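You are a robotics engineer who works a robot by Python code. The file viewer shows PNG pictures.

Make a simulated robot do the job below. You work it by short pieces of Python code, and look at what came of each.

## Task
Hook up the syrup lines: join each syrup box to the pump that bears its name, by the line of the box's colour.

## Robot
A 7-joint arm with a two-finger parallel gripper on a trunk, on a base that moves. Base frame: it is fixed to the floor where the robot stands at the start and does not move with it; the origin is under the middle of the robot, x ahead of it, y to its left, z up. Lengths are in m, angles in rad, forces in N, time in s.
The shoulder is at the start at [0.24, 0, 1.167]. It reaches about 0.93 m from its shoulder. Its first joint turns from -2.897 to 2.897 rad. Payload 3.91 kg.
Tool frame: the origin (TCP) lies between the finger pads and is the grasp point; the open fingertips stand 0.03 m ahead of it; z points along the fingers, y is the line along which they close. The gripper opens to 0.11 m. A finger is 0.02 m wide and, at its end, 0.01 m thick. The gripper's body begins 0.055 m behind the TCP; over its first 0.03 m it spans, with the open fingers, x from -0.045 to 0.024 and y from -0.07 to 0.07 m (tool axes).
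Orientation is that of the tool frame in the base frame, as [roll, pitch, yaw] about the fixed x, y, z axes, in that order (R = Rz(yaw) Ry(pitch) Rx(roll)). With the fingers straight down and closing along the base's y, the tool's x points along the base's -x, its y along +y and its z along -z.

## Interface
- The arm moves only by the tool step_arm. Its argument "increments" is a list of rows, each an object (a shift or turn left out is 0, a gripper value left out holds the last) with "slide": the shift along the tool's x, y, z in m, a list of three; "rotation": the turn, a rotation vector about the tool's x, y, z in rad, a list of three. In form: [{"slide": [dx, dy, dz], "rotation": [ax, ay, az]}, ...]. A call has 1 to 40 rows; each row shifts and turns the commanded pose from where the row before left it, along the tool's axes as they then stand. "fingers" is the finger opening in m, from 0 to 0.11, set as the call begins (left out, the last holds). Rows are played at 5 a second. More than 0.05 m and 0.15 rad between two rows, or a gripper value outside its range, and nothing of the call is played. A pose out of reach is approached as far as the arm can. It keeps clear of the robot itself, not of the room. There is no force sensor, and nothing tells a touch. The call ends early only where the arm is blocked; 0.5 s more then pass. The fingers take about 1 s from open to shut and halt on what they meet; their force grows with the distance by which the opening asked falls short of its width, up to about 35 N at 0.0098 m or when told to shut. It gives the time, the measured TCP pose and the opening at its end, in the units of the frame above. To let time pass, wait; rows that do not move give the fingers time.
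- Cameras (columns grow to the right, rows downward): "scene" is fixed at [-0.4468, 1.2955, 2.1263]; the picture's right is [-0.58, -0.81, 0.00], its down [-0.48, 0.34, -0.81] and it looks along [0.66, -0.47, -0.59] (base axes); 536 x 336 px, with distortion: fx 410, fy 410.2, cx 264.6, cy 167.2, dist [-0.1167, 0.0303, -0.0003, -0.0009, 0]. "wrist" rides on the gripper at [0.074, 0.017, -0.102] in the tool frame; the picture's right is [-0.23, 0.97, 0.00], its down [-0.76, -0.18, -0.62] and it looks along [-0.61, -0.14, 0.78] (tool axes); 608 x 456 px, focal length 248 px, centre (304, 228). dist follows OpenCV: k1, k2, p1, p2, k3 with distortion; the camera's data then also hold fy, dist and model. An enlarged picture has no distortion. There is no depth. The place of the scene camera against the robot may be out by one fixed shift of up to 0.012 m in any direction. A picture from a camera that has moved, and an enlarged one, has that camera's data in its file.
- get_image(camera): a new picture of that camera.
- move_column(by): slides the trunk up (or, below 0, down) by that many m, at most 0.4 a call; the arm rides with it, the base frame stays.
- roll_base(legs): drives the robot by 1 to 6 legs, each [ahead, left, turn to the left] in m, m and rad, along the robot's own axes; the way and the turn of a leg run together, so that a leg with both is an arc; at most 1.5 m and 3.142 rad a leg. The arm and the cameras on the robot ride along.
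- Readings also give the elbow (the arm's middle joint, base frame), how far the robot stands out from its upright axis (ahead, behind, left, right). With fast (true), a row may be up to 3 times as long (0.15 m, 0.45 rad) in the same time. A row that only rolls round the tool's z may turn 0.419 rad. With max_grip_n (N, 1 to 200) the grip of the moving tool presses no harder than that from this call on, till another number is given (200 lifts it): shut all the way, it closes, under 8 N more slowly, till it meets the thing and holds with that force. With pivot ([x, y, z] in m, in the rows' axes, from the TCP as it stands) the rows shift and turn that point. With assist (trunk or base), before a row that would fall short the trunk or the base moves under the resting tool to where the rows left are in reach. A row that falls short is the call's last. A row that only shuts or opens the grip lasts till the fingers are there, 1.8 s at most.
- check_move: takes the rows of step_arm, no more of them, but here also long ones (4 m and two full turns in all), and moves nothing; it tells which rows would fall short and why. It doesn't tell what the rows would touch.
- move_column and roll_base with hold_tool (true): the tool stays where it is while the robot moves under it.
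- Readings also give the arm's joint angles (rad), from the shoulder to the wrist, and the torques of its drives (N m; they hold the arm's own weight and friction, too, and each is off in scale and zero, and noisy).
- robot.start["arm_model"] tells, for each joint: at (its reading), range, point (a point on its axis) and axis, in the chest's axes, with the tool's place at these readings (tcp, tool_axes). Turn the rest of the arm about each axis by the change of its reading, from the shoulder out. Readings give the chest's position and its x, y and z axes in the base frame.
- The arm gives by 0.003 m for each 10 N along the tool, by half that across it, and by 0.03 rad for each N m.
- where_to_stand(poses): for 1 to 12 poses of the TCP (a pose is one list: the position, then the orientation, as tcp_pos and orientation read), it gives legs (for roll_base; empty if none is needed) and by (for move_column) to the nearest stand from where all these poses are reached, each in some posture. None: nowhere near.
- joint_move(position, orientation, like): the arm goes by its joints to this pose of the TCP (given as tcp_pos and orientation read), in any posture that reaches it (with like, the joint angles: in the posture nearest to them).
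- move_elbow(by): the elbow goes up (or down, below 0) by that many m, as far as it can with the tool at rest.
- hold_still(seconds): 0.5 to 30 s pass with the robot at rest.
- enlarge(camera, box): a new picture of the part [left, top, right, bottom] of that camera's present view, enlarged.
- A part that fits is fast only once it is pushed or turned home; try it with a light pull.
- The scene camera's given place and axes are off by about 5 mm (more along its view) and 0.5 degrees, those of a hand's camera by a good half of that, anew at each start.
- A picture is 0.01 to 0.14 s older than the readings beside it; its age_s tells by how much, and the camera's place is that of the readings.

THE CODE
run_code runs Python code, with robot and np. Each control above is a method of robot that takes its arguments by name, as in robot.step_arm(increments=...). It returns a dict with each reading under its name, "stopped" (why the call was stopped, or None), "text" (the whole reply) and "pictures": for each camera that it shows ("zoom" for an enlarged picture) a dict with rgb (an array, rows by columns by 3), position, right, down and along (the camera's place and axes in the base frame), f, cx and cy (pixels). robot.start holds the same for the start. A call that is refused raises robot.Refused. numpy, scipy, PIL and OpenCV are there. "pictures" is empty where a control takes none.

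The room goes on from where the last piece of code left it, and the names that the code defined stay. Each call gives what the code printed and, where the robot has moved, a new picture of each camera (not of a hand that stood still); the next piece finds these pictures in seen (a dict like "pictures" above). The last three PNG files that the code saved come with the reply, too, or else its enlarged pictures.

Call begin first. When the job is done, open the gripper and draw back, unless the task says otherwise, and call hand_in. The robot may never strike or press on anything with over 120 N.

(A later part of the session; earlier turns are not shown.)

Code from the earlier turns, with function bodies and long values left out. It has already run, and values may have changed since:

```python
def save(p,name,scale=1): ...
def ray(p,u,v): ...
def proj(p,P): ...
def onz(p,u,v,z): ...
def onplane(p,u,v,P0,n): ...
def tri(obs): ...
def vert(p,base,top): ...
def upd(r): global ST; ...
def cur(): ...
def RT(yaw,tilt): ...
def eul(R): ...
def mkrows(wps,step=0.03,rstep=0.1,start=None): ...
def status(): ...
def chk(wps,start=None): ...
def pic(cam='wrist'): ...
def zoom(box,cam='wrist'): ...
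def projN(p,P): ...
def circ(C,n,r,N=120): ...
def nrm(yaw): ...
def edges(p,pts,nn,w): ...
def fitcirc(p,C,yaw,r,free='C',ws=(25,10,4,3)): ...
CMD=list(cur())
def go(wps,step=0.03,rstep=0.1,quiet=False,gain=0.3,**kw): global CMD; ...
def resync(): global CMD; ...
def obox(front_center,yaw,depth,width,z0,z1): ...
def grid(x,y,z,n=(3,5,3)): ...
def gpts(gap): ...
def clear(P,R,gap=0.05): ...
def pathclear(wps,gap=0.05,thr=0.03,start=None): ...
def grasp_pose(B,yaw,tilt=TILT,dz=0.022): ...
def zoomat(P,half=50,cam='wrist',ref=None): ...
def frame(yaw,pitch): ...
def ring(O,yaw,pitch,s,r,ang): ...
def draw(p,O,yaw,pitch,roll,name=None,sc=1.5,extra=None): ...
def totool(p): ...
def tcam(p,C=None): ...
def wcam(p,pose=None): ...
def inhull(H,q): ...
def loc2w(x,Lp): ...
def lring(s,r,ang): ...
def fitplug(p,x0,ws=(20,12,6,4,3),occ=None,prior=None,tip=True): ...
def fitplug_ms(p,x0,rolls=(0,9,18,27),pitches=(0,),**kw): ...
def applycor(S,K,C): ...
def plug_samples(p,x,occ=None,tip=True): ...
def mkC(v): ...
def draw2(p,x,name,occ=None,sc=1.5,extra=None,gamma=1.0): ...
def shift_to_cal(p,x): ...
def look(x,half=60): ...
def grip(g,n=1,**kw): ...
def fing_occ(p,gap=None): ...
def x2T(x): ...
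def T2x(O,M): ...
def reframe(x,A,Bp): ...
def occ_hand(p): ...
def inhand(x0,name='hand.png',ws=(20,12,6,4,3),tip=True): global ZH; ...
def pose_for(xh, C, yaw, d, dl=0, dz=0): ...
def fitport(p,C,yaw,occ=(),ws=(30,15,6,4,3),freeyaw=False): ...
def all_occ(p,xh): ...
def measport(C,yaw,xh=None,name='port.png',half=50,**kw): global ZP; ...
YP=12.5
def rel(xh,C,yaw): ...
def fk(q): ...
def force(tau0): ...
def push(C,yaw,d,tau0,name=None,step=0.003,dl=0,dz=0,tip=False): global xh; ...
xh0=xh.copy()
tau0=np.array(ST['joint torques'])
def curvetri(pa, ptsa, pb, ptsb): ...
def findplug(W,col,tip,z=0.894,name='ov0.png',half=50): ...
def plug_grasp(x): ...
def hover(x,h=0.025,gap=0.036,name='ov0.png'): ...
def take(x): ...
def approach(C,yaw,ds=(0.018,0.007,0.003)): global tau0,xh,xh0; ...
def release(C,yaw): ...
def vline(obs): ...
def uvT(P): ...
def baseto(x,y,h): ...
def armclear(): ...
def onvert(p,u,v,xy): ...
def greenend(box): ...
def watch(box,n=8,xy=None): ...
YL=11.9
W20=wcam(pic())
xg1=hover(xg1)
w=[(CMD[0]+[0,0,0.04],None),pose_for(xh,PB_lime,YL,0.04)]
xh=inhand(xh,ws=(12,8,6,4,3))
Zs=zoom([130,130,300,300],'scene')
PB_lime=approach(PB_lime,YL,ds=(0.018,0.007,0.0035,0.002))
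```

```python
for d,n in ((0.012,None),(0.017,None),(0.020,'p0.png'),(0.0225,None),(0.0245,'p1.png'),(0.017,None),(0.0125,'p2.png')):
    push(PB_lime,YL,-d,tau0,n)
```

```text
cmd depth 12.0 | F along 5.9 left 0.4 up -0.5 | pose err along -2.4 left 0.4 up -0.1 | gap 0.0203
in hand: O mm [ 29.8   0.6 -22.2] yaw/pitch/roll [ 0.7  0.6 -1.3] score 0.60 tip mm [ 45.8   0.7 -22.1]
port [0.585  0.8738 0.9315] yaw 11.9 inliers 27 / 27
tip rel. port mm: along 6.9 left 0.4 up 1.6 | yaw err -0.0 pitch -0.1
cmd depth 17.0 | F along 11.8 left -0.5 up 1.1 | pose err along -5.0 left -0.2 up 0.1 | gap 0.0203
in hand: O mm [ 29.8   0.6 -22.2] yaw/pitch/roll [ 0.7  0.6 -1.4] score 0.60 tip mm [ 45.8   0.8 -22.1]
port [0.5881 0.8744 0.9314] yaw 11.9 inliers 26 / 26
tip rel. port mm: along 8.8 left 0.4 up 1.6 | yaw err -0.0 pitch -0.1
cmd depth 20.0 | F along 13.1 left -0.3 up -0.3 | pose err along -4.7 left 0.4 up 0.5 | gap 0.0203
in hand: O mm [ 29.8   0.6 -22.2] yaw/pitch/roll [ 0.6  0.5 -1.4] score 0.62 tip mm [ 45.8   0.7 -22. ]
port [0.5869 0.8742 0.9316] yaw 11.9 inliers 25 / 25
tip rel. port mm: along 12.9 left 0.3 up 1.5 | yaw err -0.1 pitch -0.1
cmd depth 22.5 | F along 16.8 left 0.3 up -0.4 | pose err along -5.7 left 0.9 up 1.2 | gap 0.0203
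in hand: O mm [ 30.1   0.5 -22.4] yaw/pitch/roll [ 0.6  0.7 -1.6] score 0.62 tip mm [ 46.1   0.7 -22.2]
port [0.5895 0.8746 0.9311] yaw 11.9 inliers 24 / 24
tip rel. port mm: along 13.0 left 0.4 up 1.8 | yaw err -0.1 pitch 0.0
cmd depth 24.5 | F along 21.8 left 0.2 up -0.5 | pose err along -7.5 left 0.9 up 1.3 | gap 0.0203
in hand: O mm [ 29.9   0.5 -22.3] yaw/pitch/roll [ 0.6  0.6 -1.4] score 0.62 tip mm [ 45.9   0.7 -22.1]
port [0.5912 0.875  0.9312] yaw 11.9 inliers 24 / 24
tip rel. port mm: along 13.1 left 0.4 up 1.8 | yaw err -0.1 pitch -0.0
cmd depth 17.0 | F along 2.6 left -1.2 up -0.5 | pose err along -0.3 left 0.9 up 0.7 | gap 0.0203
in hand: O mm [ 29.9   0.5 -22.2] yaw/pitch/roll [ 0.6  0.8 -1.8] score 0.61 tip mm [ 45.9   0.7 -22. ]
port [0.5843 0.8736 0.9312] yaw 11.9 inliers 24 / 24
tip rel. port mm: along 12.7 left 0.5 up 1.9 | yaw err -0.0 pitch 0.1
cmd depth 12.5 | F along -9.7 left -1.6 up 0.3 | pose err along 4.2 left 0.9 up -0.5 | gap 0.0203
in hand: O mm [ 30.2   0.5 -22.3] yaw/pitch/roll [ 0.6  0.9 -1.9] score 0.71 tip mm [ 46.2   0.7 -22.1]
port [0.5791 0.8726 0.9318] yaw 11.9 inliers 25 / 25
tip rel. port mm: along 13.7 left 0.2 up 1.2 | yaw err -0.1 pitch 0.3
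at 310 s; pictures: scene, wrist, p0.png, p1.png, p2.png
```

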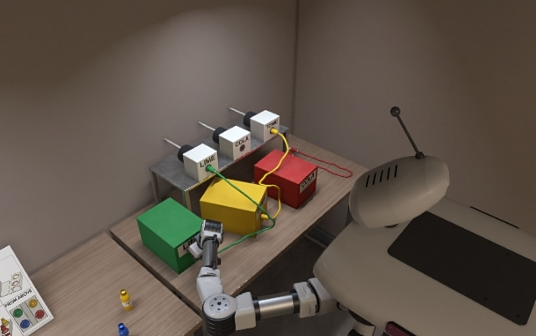

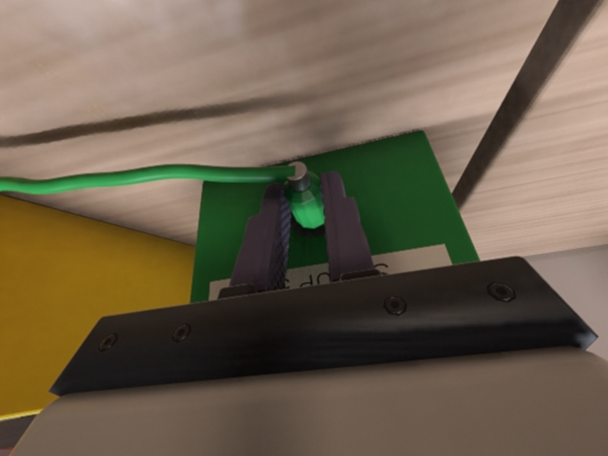

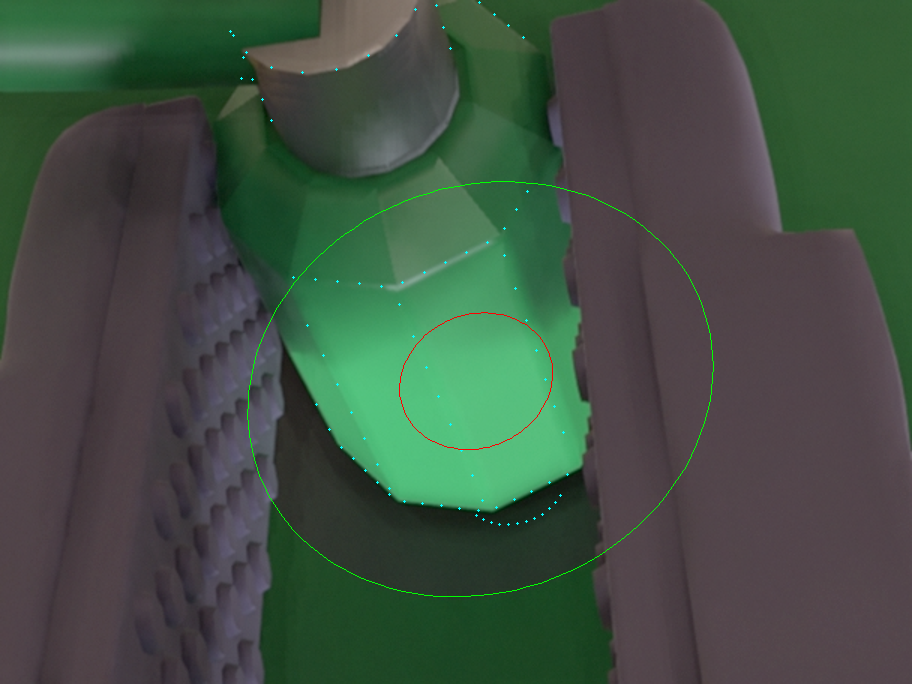

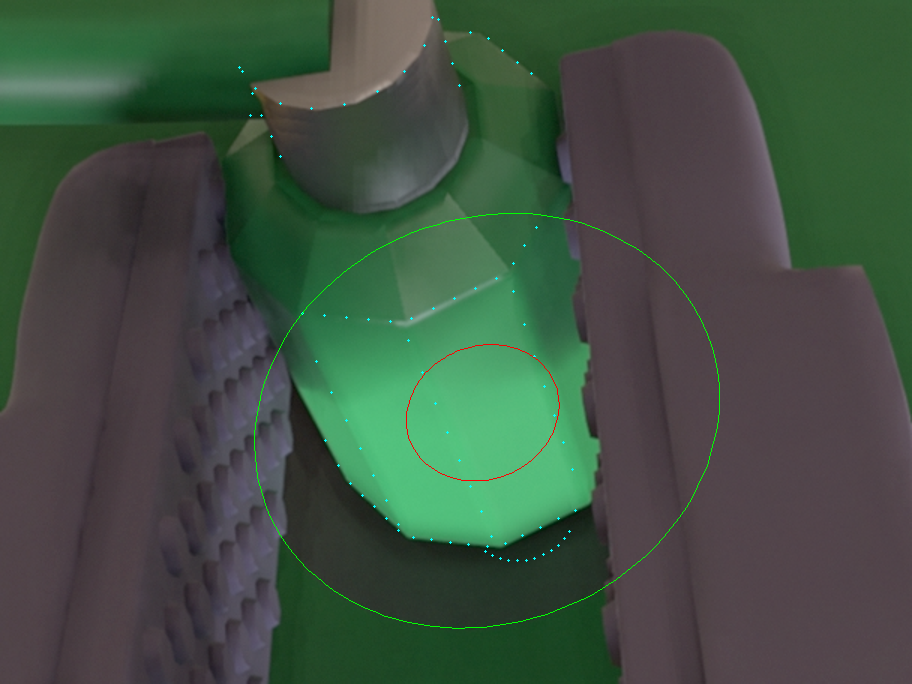

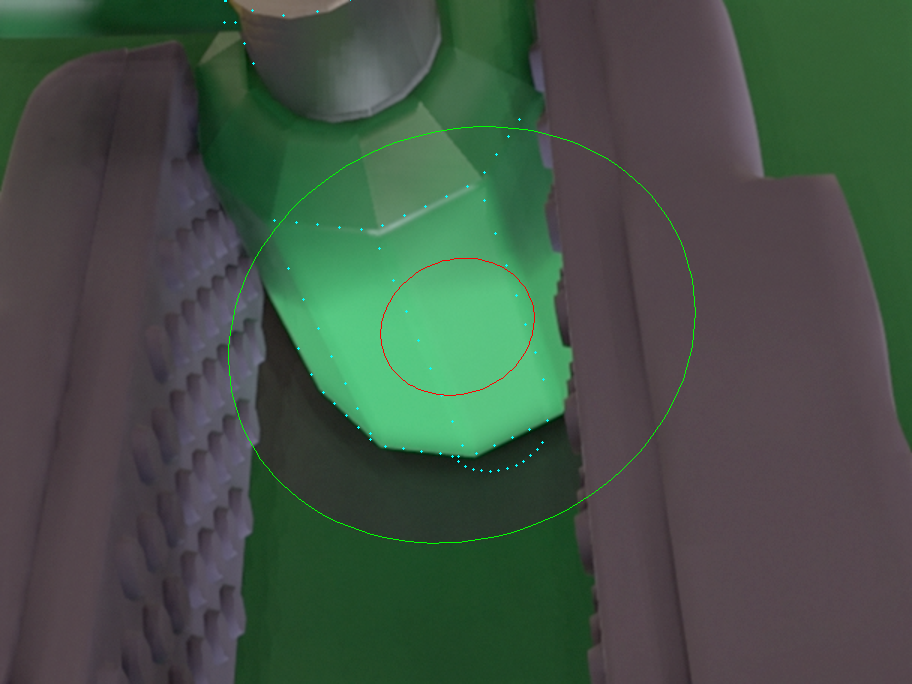

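```python
release(PB_lime,YL)
Zr=zoom([240,90,400,210]);save(Zr,'zr.png')
w=[(CMD[0]+[-0.03,0,0.15],None),([0.47,0.70,1.28],RT(13,15))]
pathclear(w);chk(w);go(w,step=0.025)
baseto(-0.10,0.10,12.5)
w=[([0.68,0.06,1.18],RT(16,3))]
pathclear(w);chk(w);go(w,step=0.025);armclear()
W21=wcam(pic())
```

```text
gap 0.0377 tau [-0.43, 15.36, -10.34, 0.26, 0.27, 0.56, 0.07]
t 313.4 P [0.5279 0.8616 1.01  ] yaw 10.8 tilt 24.6 roll -0.2 gap 0.0377 elbow [0.1236, 1.0125, 1.2077] q [-1.133, 1.677, 1.569, 1.927, -1.361, -1.232, -0.829] base [-0.2246, 0.618, 0.214] chest z 1.1676
   err mm [-0.3 -0.7 -0.2] deg [-0.13 -0.29 -0.38] tau [0.46, 14.43, -9.97, -1.36, 0.25, 0.53, 0.06]
clear: {}
every row is in reach
t 317.2 P [0.4682 0.7011 1.2804] yaw 13.2 tilt 15.1 roll 0.2 gap 0.0377 elbow [0.1898, 0.9324, 1.3423] q [-0.855, 2.03, 1.084, 1.765, -1.901, -1.787, -1.072] base [-0.2246, 0.6181, 0.214] chest z 1.1686
   err mm [-1.8  1.1  0.4] deg [ 0.21 -0.02  0.15] tau [-0.19, 11.72, -7.96, -3.65, 0.28, 0.49, 0.01]
t 321.7 P [0.5911 0.181  1.2794] yaw 12.9 tilt 15.2 roll 0.3 gap 0.0377 elbow [0.3139, 0.4108, 1.3437] q [-0.855, 2.03, 1.084, 1.765, -1.901, -1.787, -1.072] base [-0.1031, 0.106, 0.213] chest z 1.1682
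clear: {}
every row is in reach
t 323.8 P [0.6801 0.0585 1.1804] yaw 16.2 tilt 2.8 roll 0.2 gap 0.0377 elbow [0.4276, 0.311, 1.3027] q [-0.384, 1.937, 1.41, 1.438, -1.874, -1.752, -1.183] base [-0.103, 0.1061, 0.213] chest z 1.1702
   err mm [ 0.1 -1.5  0.4] deg [0.14 0.24 0.2 ] tau [0.33, 16.92, -9.24, -2.7, 0.02, 0.18, -0.04]
arm clear {}
at 324 s; pictures: scene, wrist, zr.png
```

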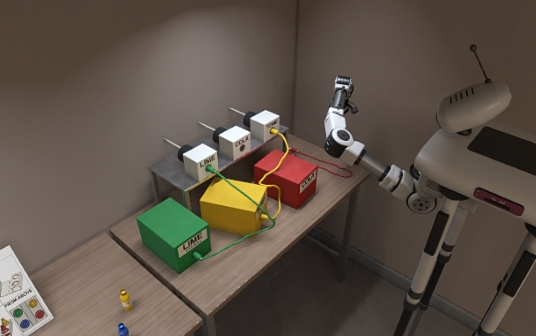

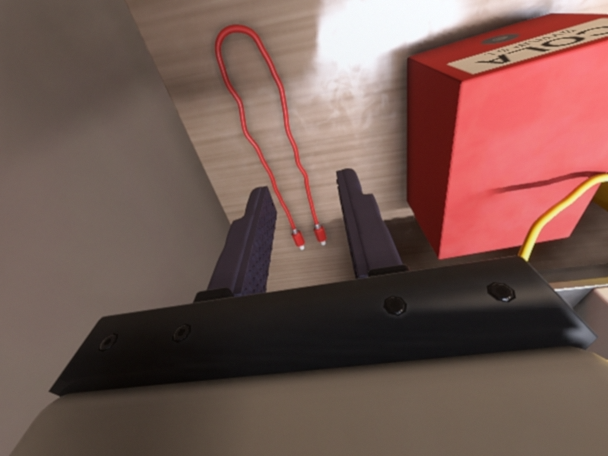

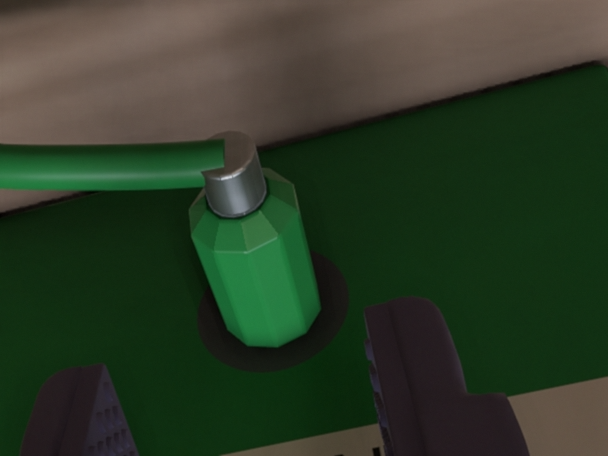

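```python
for uv in [(236,28),(219,45),(258,42),(226,80),(278,80),(295,231),(302,248),(317,227),(323,244)]:
    X=onz(W21,*uv,0.887 if uv[1]<200 else 0.894);print(uv,X,uvT(X))
for O in ([0.981,0.072,0.894],[0.966,0.118,0.894]):
  for back in (0,0.09):
    x=np.r_[np.array(O)-nrm(19)*back,19.2,0,0];Pg,Rg=plug_grasp(x);pathclear([(Pg,Rg)],0.036,start=(Pg+[0,0,0.2],Rg))
```

```text
(236, 28) [ 0.6219 -0.0229  0.887 ] (np.float64(0.061), np.float64(0.057))
(219, 45) [ 0.6398 -0.0463  0.887 ] (np.float64(0.073), np.float64(0.031))
(258, 42) [0.6342 0.0027 0.887 ] (np.float64(0.078), np.float64(0.08))
(226, 80) [ 0.6781 -0.0435  0.887 ] (np.float64(0.111), np.float64(0.025))
(278, 80) [0.6746 0.0269 0.887 ] (np.float64(0.123), np.float64(0.095))
(295, 231) [0.9442 0.0578 0.894 ] (np.float64(0.393), np.float64(0.067))
(302, 248) [0.9939 0.0746 0.894 ] (np.float64(0.445), np.float64(0.073))
(317, 227) [0.9314 0.1022 0.894 ] (np.float64(0.39), np.float64(0.113))
(323, 244) [0.9797 0.1194 0.894 ] (np.float64(0.441), np.float64(0.12))
clear: {('fing', 'table'): 0.002, ('body', 'shelf'): 0.004, ('body', 'leg1'): 0.01, ('back', 'shelf'): 0.02, ('back', 'leg1'): 0.025}
clear: {('fing', 'table'): 0.002}
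clear: {('fing', 'shelf'): -0.003, ('fing', 'leg1'): 0.004, ('fing', 'table'): 0.002, ('body', 'shelf'): -0.008, ('body', 'leg1'): -0.012, ('back', 'shelf'): -0.008, ('back', 'leg1'): -0.008}
clear: {('fing', 'table'): 0.002}
at 324 s; pictures: none, as the robot has not moved
```

```python
Rk=RT(15,20);K=np.array([0.648,-0.017,0.885]);Pk=K-Rk@np.array([0.01,0,0.03])
w=[(Pk-Rk[:,2]*0.05,Rk)]
pathclear(w+[(Pk,Rk)],0.0);chk(w+[(Pk,Rk),(Pk-nrm(15)*0.11,Rk)])
go(w,fingers=0.0,step=0.025)
W22=wcam(pic())
draw2(W22,None,'ov0.png',extra=[(np.array([Pk+Rk@np.array([x_,y_,0.03]) for x_,y_ in[(.01,.0115),(.01,-.0115),(-.01,-.0115),(-.01,.0115)]]),'cyan')])
```

```text
clear: {('fing', 'table'): 0.003}
every row is in reach
t 326.3 P [ 0.6306 -0.02    0.9639] yaw 14.9 tilt 20.2 roll -0.2 gap 0.0 elbow [0.4584, 0.2982, 1.2316] q [-0.307, 1.766, 1.737, 1.916, -1.344, -1.382, -1.705] base [-0.1031, 0.1061, 0.213] chest z 1.1677
   err mm [-0.   1.6  0.3] deg [-0.14 -0.21 -0.08] tau [-0.2, 14.87, -9.53, -1.3, 0.32, 0.23, 0.06]
at 326 s; pictures: scene, wrist, ov0.png
```

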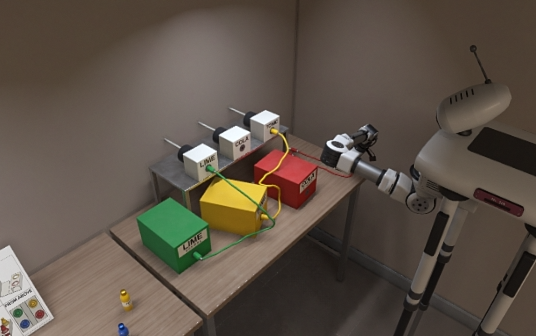

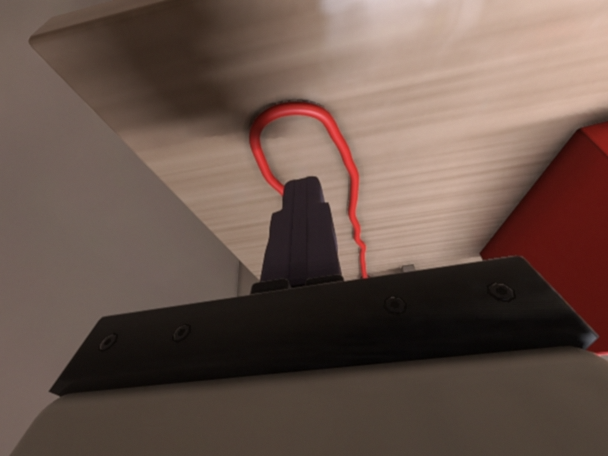

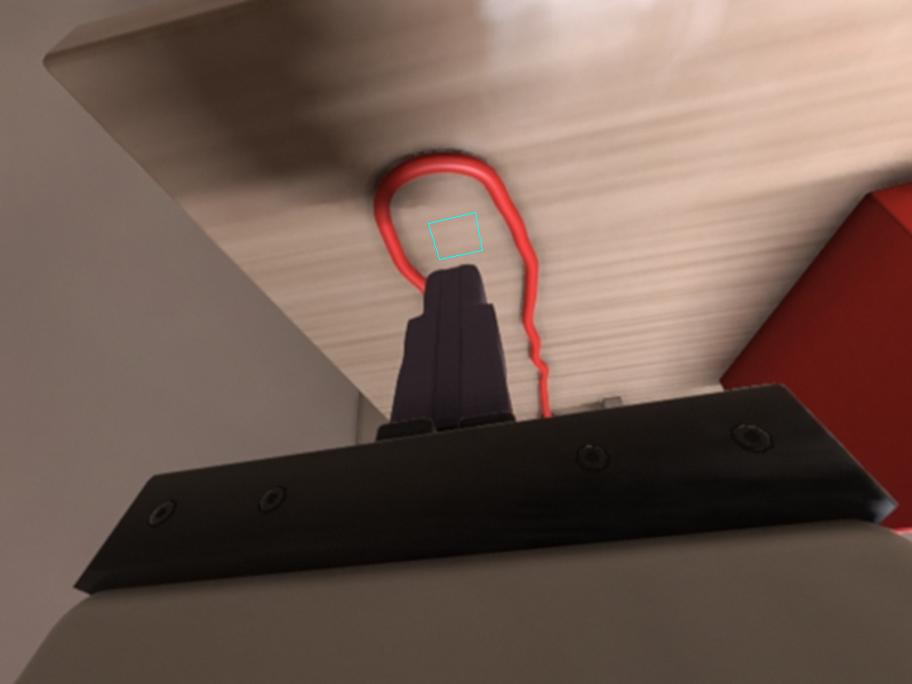

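```python
Pk2=Pk+[0,0,-0.0015]
go([(Pk2,Rk)],step=0.012)
P=Pk2-nrm(15)*0.105
go([(P,Rk)],step=0.006)
Wa=pic();save(Wa,'wa.png')
go([(P+nrm(15)*0.012,Rk),(P+nrm(15)*0.01+[0,0,0.05],Rk),([0.65,0.02,1.03],RT(18,25)),([0.80,0.06,1.02],RT(19,25))],step=0.015,fingers=None) if False else go([(P+nrm(15)*0.012,Rk),(P+nrm(15)*0.01+[0,0,0.05],Rk),([0.65,0.02,1.03],RT(18,25)),([0.80,0.06,1.02],RT(19,25))],step=0.015)
armclear()
grip(0.036)
W23=wcam(pic())
```

```text
t 328.1 P [ 0.6476 -0.0187  0.916 ] yaw 14.9 tilt 20.2 roll -0.2 gap 0.0 elbow [0.4629, 0.2944, 1.2078] q [-0.279, 1.7, 1.831, 1.85, -1.262, -1.311, -1.698] base [-0.1031, 0.106, 0.213] chest z 1.1699
   err mm [ 0.4 -1.5  0.9] deg [-0.14 -0.21 -0.08] tau [0.21, 15.32, -9.38, -1.08, 0.25, 0.08, -0.03]
t 332.2 P [ 0.546  -0.0447  0.9168] yaw 14.9 tilt 20.2 roll -0.2 gap 0.0 elbow [0.4637, 0.2877, 1.2107] q [-0.257, 1.709, 1.819, 2.126, -1.222, -1.414, -1.981] base [-0.1031, 0.106, 0.213] chest z 1.1678
   err mm [ 0.3 -0.3  1.7] deg [-0.14 -0.21 -0.08] tau [0.03, 13.43, -8.74, -0.55, 0.26, -0.1, -0.06]
t 337.7 P [0.8018 0.06   1.0201] yaw 18.9 tilt 24.6 roll -0.0 gap 0.0 elbow [0.4652, 0.2865, 1.2308] q [-0.262, 1.759, 1.705, 1.368, -1.372, -1.339, -1.271] base [-0.1031, 0.106, 0.213] chest z 1.1687
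   err mm [1.8 0.  0.1] deg [-0.17  0.39 -0.13] tau [-0.07, 19.72, -9.23, -1.91, 0.51, 0.44, -0.05]
arm clear {}
gap 0.0363 tau [0.32, 18.97, -9.35, -1.73, 0.41, 0.37, 0.0]
at 339 s; pictures: scene, wrist, wa.png
```

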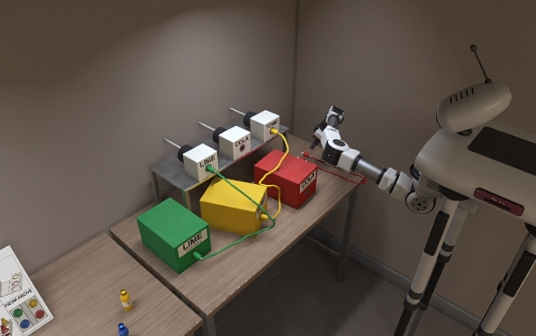

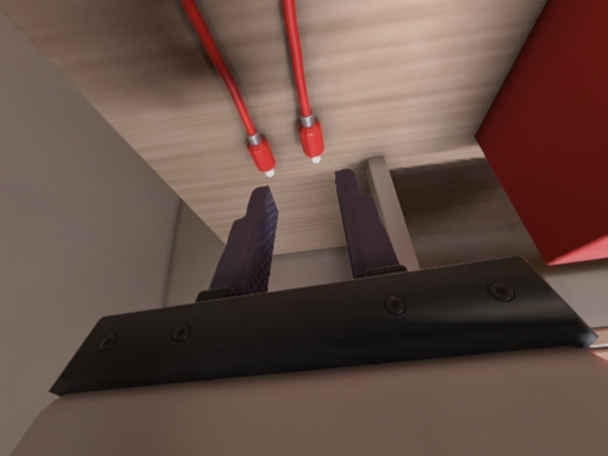

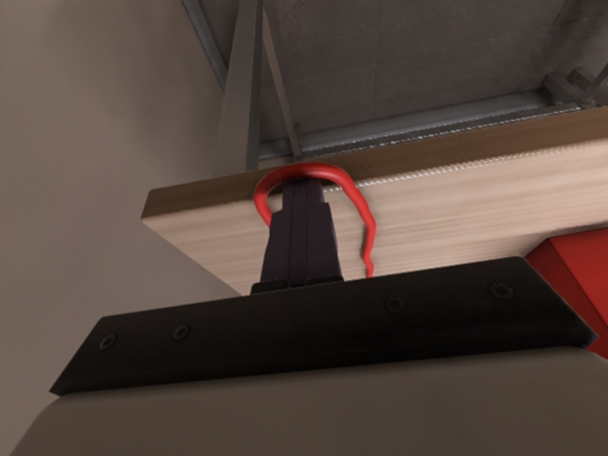

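```python
xr2=findplug(W23,(308,121),(316,161),name='ov1.png')
xr2=hover(xr2);armclear()
```

```text
len 0.052908017731623645 yaw 17.29515832862934
[([0.8756, 0.0908, 0.8952, 17.6409, 0.3468, 15.3733], 0.81), ([0.8756, 0.0907, 0.8952, 17.6324, 0.3483, 15.3433], 0.81), ([0.8757, 0.0908, 0.8952, 17.63, 0.3983, 15.201], 0.8), ([0.8756, 0.0907, 0.8953, 17.6384, 0.343, 15.3532], 0.8)]
clear: {('fing', 'table'): 0.003}
t 340.1 P [0.85   0.082  0.9396] yaw 17.6 tilt 25.1 roll 0.1 gap 0.0363 elbow [0.4797, 0.2657, 1.1813] q [-0.197, 1.614, 1.766, 1.147, -1.292, -1.204, -1.138] base [-0.103, 0.1061, 0.213] chest z 1.1692
   err mm [ 1.7  0.3 -1.8] deg [ 0.16 -0.05 -0.07] tau [-0.43, 20.95, -8.71, -1.07, 0.48, 0.44, -0.05]
[ 0.8774  0.0912  0.8949 17.7749  0.305  50.9095] 0.6967741935483871
arm clear {('fore', 'colabox'): 0.075}
at 340 s; pictures: scene, wrist, ov1.png, ov0.png
```

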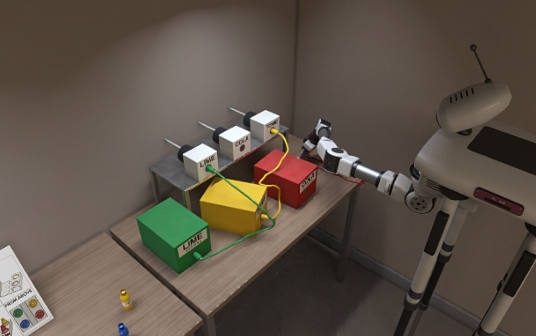

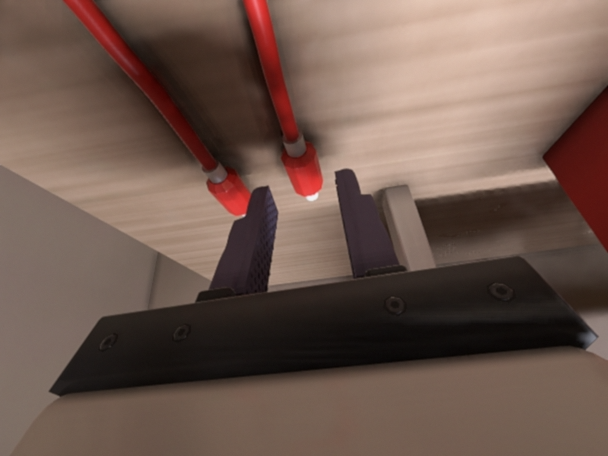

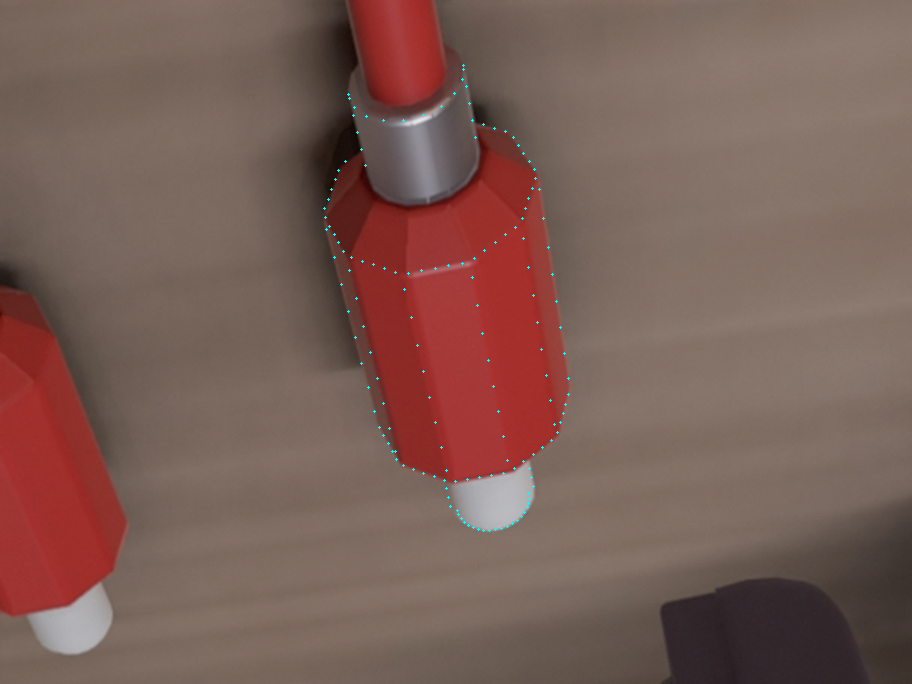

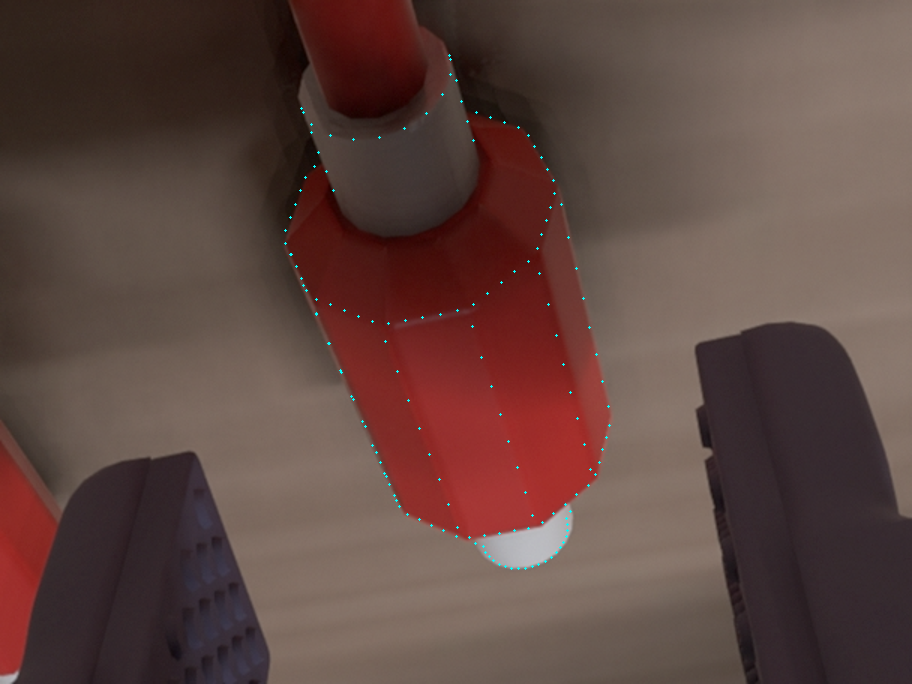

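```python
xh=take(xr2)
PP_cola=np.array([0.8262,0.4795,1.1365])
w=[(CMD[0]+[-0.005,0,0.05],None),([0.83,0.08,1.08],RT(17,25)),([0.78,0.11,1.21],RT(15,25)),([0.72,0.30,1.23],RT(13,25)),([0.705,0.43,1.19],RT(13,25)),pose_for(xh,PP_cola,YP,0.07)]
pathclear(w,0.02,thr=0.04);chk(w+[pose_for(xh,PP_cola,YP,-0.026)]);go(w,step=0.012,rstep=0.05);armclear()
xh=inhand(xh,ws=(12,8,6,4,3))
PP_cola=measport(PP_cola,YP,xh,ws=(50,30,15,6,4,3));rel(xh,PP_cola,YP)
Zs=zoom([215,105,375,235],'scene');save(Zs,'sc.png',1.5)
```

```text
t 341.2 P [0.8499 0.0807 0.918 ] yaw 17.9 tilt 25.0 roll 0.1 gap 0.0363 elbow [0.4799, 0.2655, 1.1673] q [-0.185, 1.602, 1.808, 1.133, -1.293, -1.168, -1.157] base [-0.1031, 0.106, 0.213] chest z 1.1663
   err mm [-0.1 -1.5  1.9] deg [ 0.09 -0.01  0.17] tau [0.11, 20.57, -7.87, -1.7, 0.43, 0.26, -0.03]
before closing [ 29.4  -0.2 -22.9] [-0.3  0.2 54.5] 0.7465753424657534
gap 0.0198 tau [0.25, 20.94, -8.5, -0.98, 0.39, 0.37, 0.04]
in hand: O mm [ 29.4   0.2 -22.9] yaw/pitch/roll [-0.   0.3 51. ] score 0.70 tip mm [ 45.4   0.2 -22.8]
clear: {('fing', 'table'): 0.003, ('back', 'shelf'): 0.036}
every row is in reach
t 355.2 P [0.7144 0.454  1.1619] yaw 12.8 tilt 24.6 roll 0.1 gap 0.0197 elbow [0.2912, 0.4752, 1.2321] q [-0.995, 1.716, 1.269, 1.386, -1.484, -1.499, -0.417] base [-0.103, 0.1061, 0.213] chest z 1.1684
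   err mm [ 0.7 -0.3  2.4] deg [0.1  0.19 0.28] tau [-0.24, 18.76, -9.99, -0.34, 0.29, 0.66, -0.04]
arm clear {}
in hand: O mm [ 29.4   0.3 -22.8] yaw/pitch/roll [ 0.1  0.3 51.5] score 0.75 tip mm [ 45.4   0.3 -22.8]
port [0.826  0.4802 1.1364] yaw 12.5 inliers 53 / 53
tip rel. port mm: along -69.7 left -0.7 up 0.8 | yaw err 0.2 pitch -0.0
at 356 s; pictures: scene, wrist, hand.png, port.png, sc.png
```

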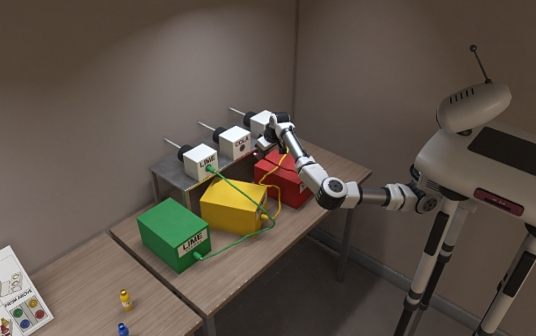

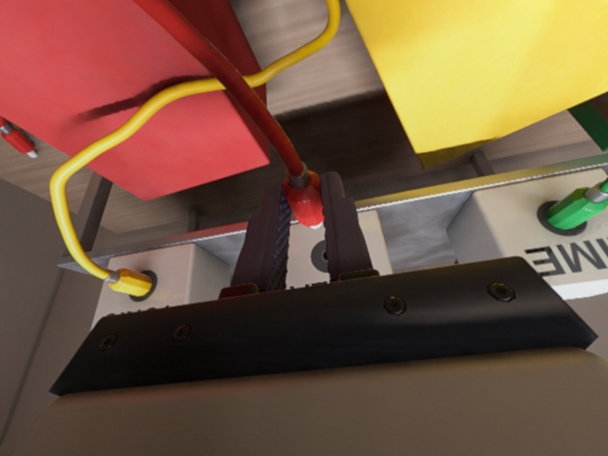

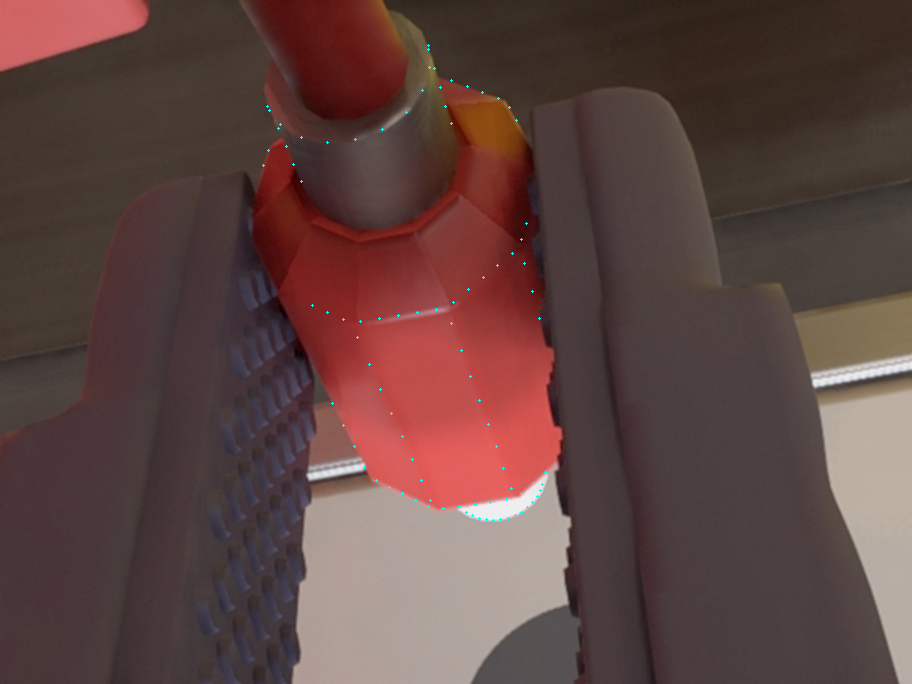

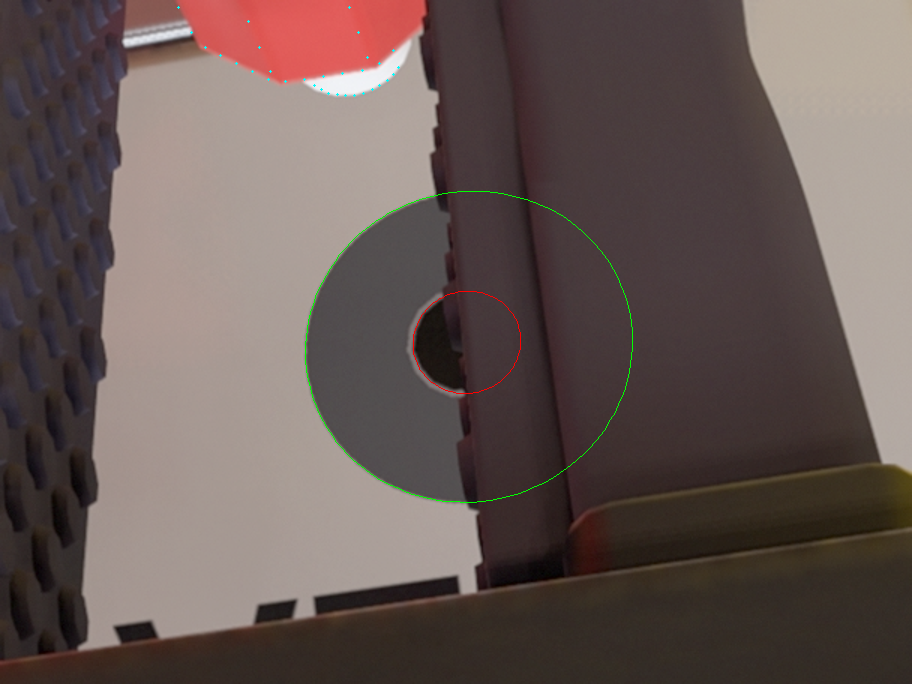

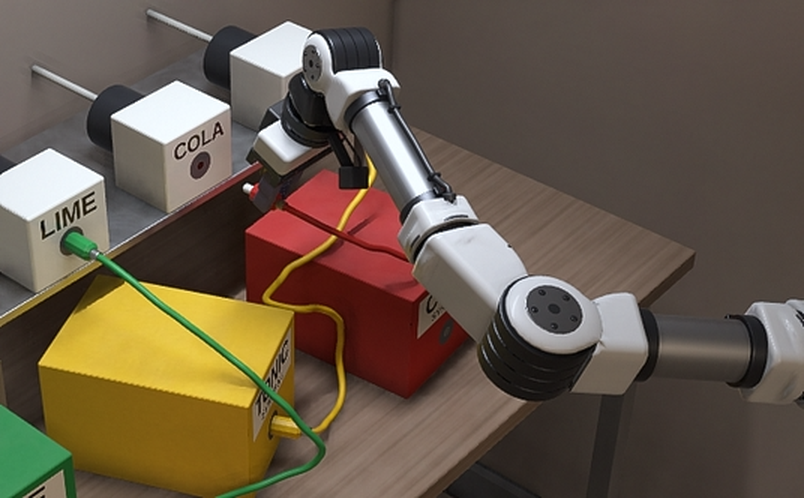

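```python
PP_cola=approach(PP_cola,YP,ds=(0.03,0.016,0.007,0.0035,0.002))
```

```text
in hand: O mm [ 29.7   0.3 -23. ] yaw/pitch/roll [ 0.2  0.4 51.4] score 0.77 tip mm [ 45.7   0.4 -22.9]
port [0.8266 0.4804 1.1378] yaw 12.5 inliers 49 / 49
tip rel. port mm: along -30.4 left -0.1 up -1.6 | yaw err 0.1 pitch 0.1
port [0.8265 0.4805 1.1368] yaw 12.5 inliers 42 / 42
tip rel. port mm: along -16.0 left -0.1 up 1.0 | yaw err 0.0 pitch -0.0
port [0.8279 0.4807 1.1359] yaw 12.5 inliers 43 / 43
tip rel. port mm: along -8.3 left 0.1 up 0.8 | yaw err 0.0 pitch -0.0
port [0.8272 0.4804 1.1369] yaw 12.5 inliers 35 / 35
tip rel. port mm: along -2.8 left 0.2 up -1.0 | yaw err 0.0 pitch -0.0
port [0.8278 0.4803 1.1379] yaw 12.5 inliers 34 / 34
tip rel. port mm: along -2.6 left 0.2 up -1.0 | yaw err 0.0 pitch -0.0
t 361.3 P [0.7813 0.4687 1.1603] yaw 12.2 tilt 24.6 roll 0.0 gap 0.0197 elbow [0.3514, 0.4343, 1.2355] q [-0.789, 1.726, 1.295, 1.03, -1.452, -1.471, -0.253] base [-0.1031, 0.106, 0.213] chest z 1.17
at 361 s; pictures: scene, wrist, hand.png, p0.png, p1.png
```

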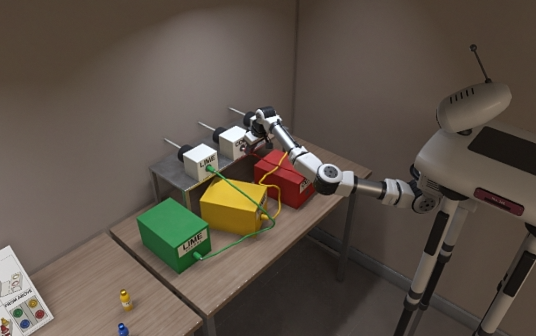

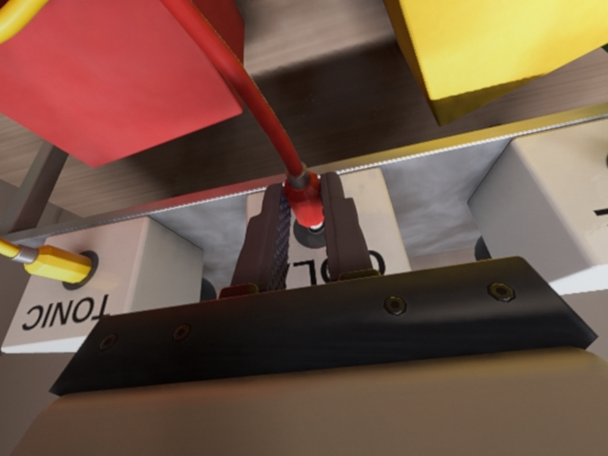

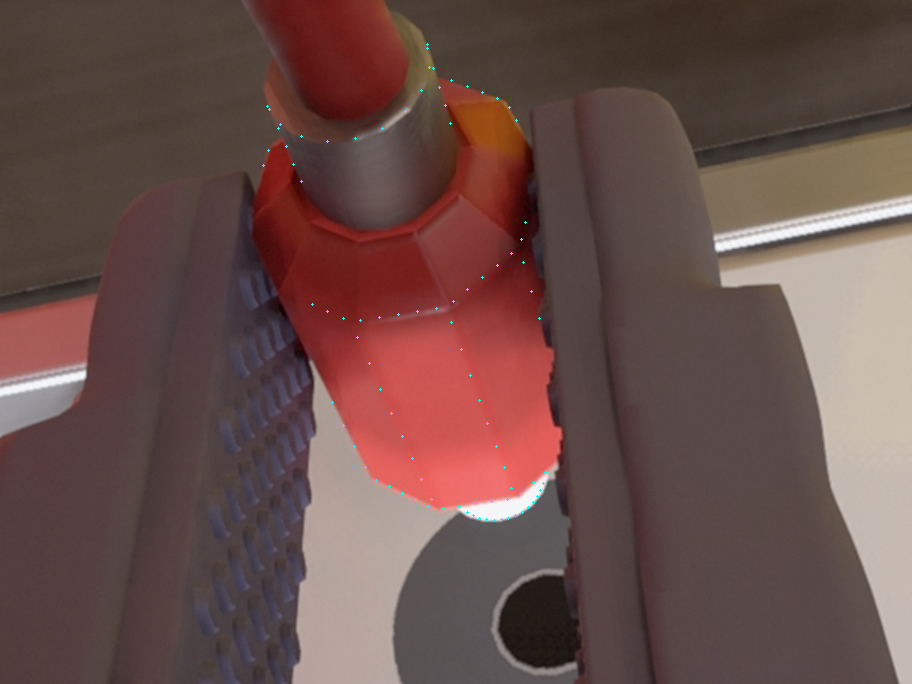

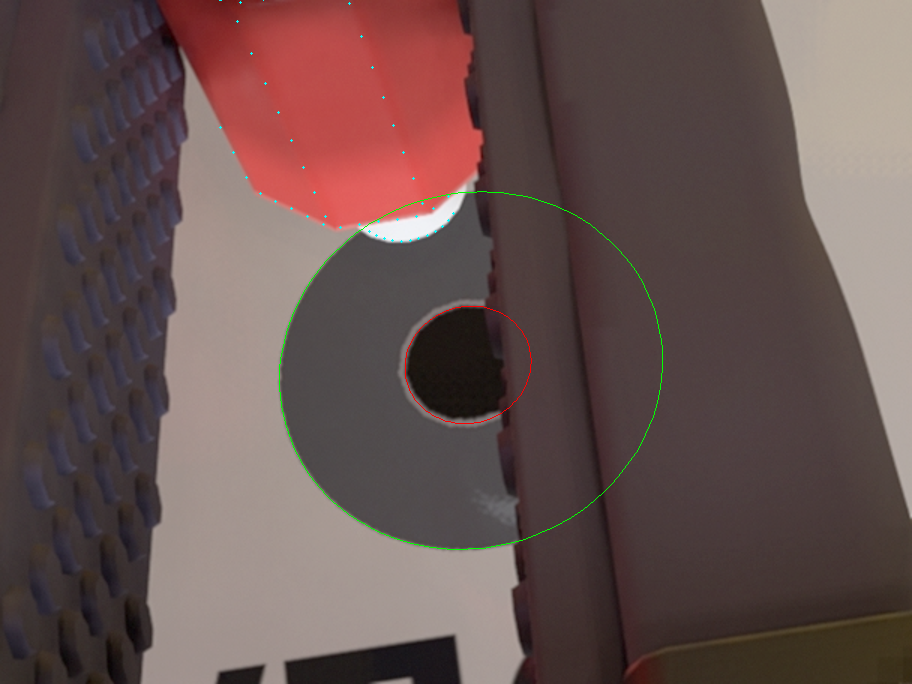

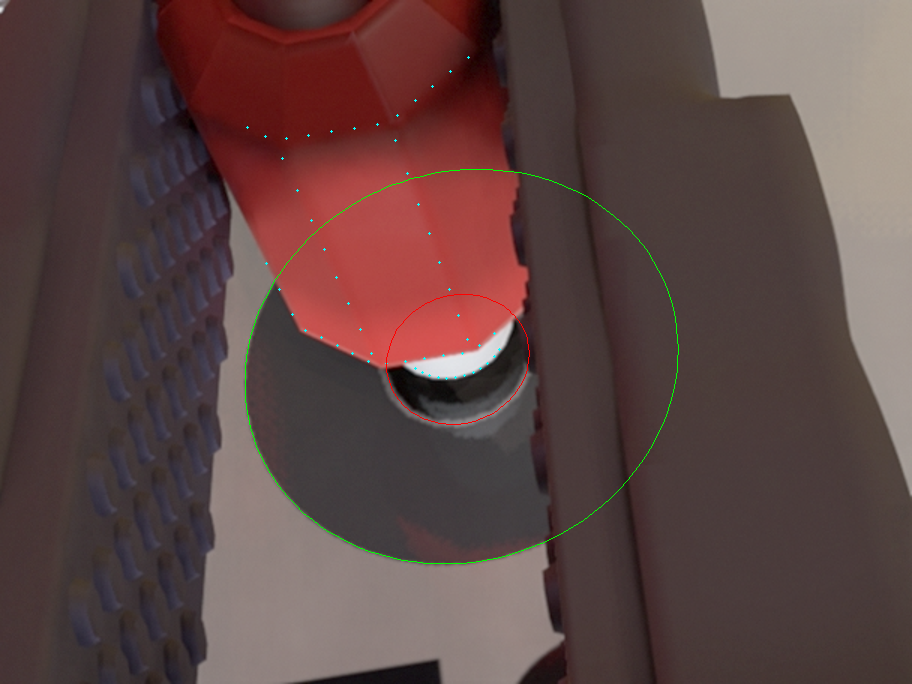

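```python
def settle(C,yaw,d=0.0012):
    for i in range(4):
        go([pose_for(xh0,C,yaw,d)],step=0.003,gain=0,quiet=True)
        C2=measport(C,yaw,xh,name='p0.png',ws=(15,6,4,3));e=rel(xh,C2,yaw)
        if abs(e[1])<0.0006 and abs(e[2])<0.0006: break
        C=C+(C2-C)*0.7
    return C
PP_cola=settle(PP_cola,YP)
push(PP_cola,YP,-0.006,tau0,'p1.png')
```

```text
port [0.8279 0.4809 1.1376] yaw 12.5 inliers 36 / 36
tip rel. port mm: along -1.4 left -0.6 up 0.3 | yaw err 0.0 pitch -0.0
cmd depth 6.0 | F along 3.0 left -0.9 up 1.4 | pose err along -2.2 left -0.5 up -0.7 | gap 0.0197
in hand: O mm [ 30.1   0.2 -23. ] yaw/pitch/roll [ 0.3  0.8 52.5] score 0.60 tip mm [ 46.1   0.3 -22.7]
port [0.8298 0.4806 1.1373] yaw 12.5 inliers 27 / 27
tip rel. port mm: along 4.4 left 0.1 up 0.7 | yaw err 0.1 pitch 0.4
at 363 s; pictures: scene, wrist, p0.png, p1.png
```

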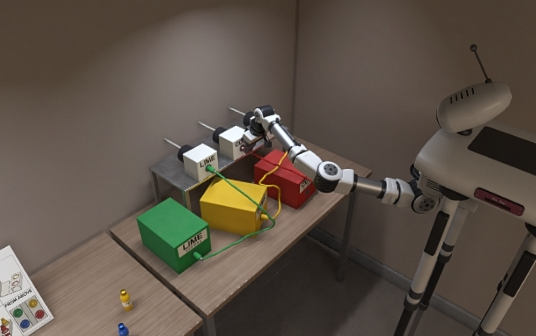

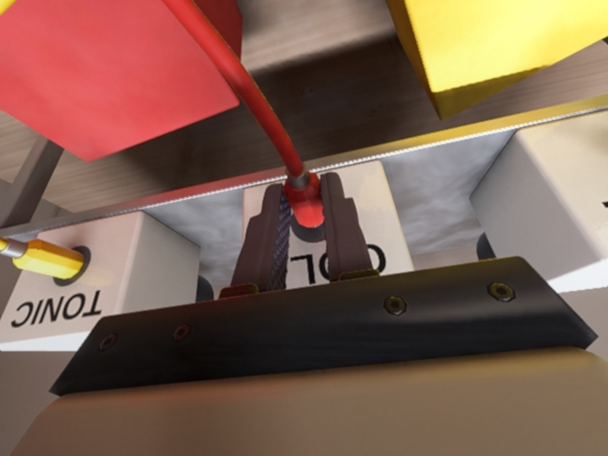

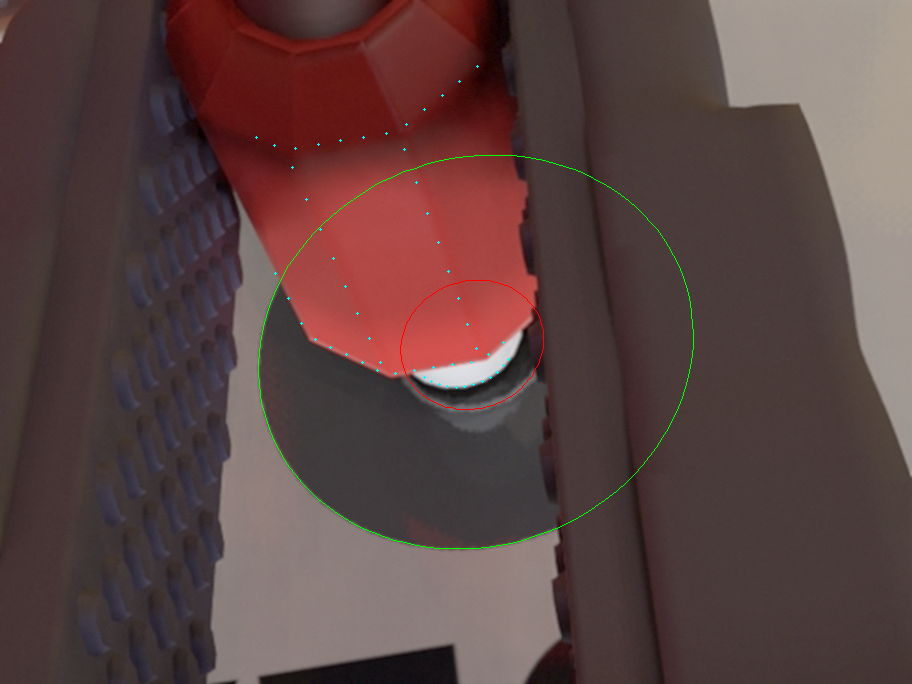

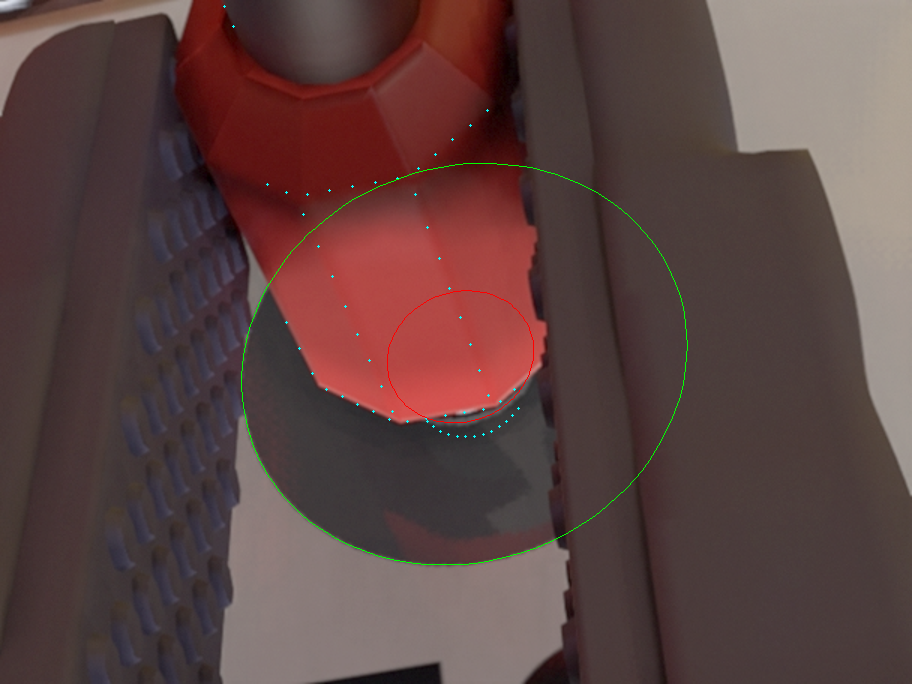

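```python
for d,n in ((0.012,None),(0.017,'p0.png'),(0.020,None),(0.0225,None),(0.025,'p1.png'),(0.017,None),(0.0125,'p2.png')):
    push(PP_cola,YP,-d,tau0,n)
```

```text
cmd depth 12.0 | F along 6.1 left -0.1 up 1.0 | pose err along -2.9 left -1.2 up 1.1 | gap 0.0197
in hand: O mm [ 30.1   0.2 -23. ] yaw/pitch/roll [ 0.2  0.8 52.7] score 0.59 tip mm [ 46.1   0.3 -22.8]
port [0.8311 0.4808 1.1371] yaw 12.5 inliers 25 / 25
tip rel. port mm: along 9.0 left 0.2 up 1.0 | yaw err 0.0 pitch 0.4
cmd depth 17.0 | F along 14.3 left -0.4 up 2.3 | pose err along -5.5 left -0.5 up 0.2 | gap 0.0197
in hand: O mm [ 30.    0.3 -22.9] yaw/pitch/roll [ 0.2  0.7 52.9] score 0.58 tip mm [ 46.    0.3 -22.8]
port [0.8336 0.4814 1.1372] yaw 12.5 inliers 24 / 24
tip rel. port mm: along 11.4 left 0.1 up 0.9 | yaw err 0.0 pitch 0.2
cmd depth 20.0 | F along 13.2 left 0.1 up 1.9 | pose err along -5.2 left -1.4 up 1.0 | gap 0.0197
in hand: O mm [ 30.    0.2 -23. ] yaw/pitch/roll [ 0.2  0.8 52.1] score 0.62 tip mm [ 46.    0.3 -22.8]
port [0.8334 0.4813 1.1369] yaw 12.5 inliers 23 / 23
tip rel. port mm: along 14.7 left 0.2 up 1.2 | yaw err 0.0 pitch 0.4
cmd depth 22.5 | F along 18.9 left 0.1 up 3.5 | pose err along -7.4 left -1.4 up 1.2 | gap 0.0197
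in hand: O mm [ 29.7   0.3 -22.9] yaw/pitch/roll [ 0.2  0.3 51.8] score 0.64 tip mm [ 45.7   0.3 -22.8]
port [0.8353 0.4817 1.137 ] yaw 12.5 inliers 22 / 22
tip rel. port mm: along 14.9 left 0.2 up 1.1 | yaw err -0.0 pitch -0.1
cmd depth 25.0 | F along 23.3 left 0.6 up 4.8 | pose err along -9.7 left -1.4 up 1.3 | gap 0.0197
in hand: O mm [ 30.2   0.2 -23.1] yaw/pitch/roll [ 0.2  0.9 52.4] score 0.63 tip mm [ 46.1   0.2 -22.8]
port [0.8369 0.4822 1.1373] yaw 12.5 inliers 23 / 23
tip rel. port mm: along 16.1 left -0.0 up 0.7 | yaw err 0.0 pitch 0.4
cmd depth 17.0 | F along 6.2 left 0.1 up 1.7 | pose err along -2.1 left -1.5 up 0.7 | gap 0.0197
in hand: O mm [ 29.9   0.2 -22.9] yaw/pitch/roll [ 0.2  0.8 52.2] score 0.63 tip mm [ 45.9   0.3 -22.7]
port [0.8291 0.4806 1.1375] yaw 12.5 inliers 22 / 22
tip rel. port mm: along 15.8 left -0.0 up 0.6 | yaw err 0.0 pitch 0.4
cmd depth 12.5 | F along -5.2 left -1.1 up 0.9 | pose err along 2.5 left -0.3 up -0.5 | gap 0.0197
in hand: O mm [ 30.    0.3 -23. ] yaw/pitch/roll [ 0.3  0.8 52.8] score 0.62 tip mm [ 46.    0.4 -22.7]
port [0.8252 0.4797 1.1375] yaw 12.5 inliers 22 / 22
tip rel. port mm: along 15.5 left 0.0 up 0.5 | yaw err 0.1 pitch 0.3
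at 368 s; pictures: scene, wrist, p0.png, p1.png, p2.png
```

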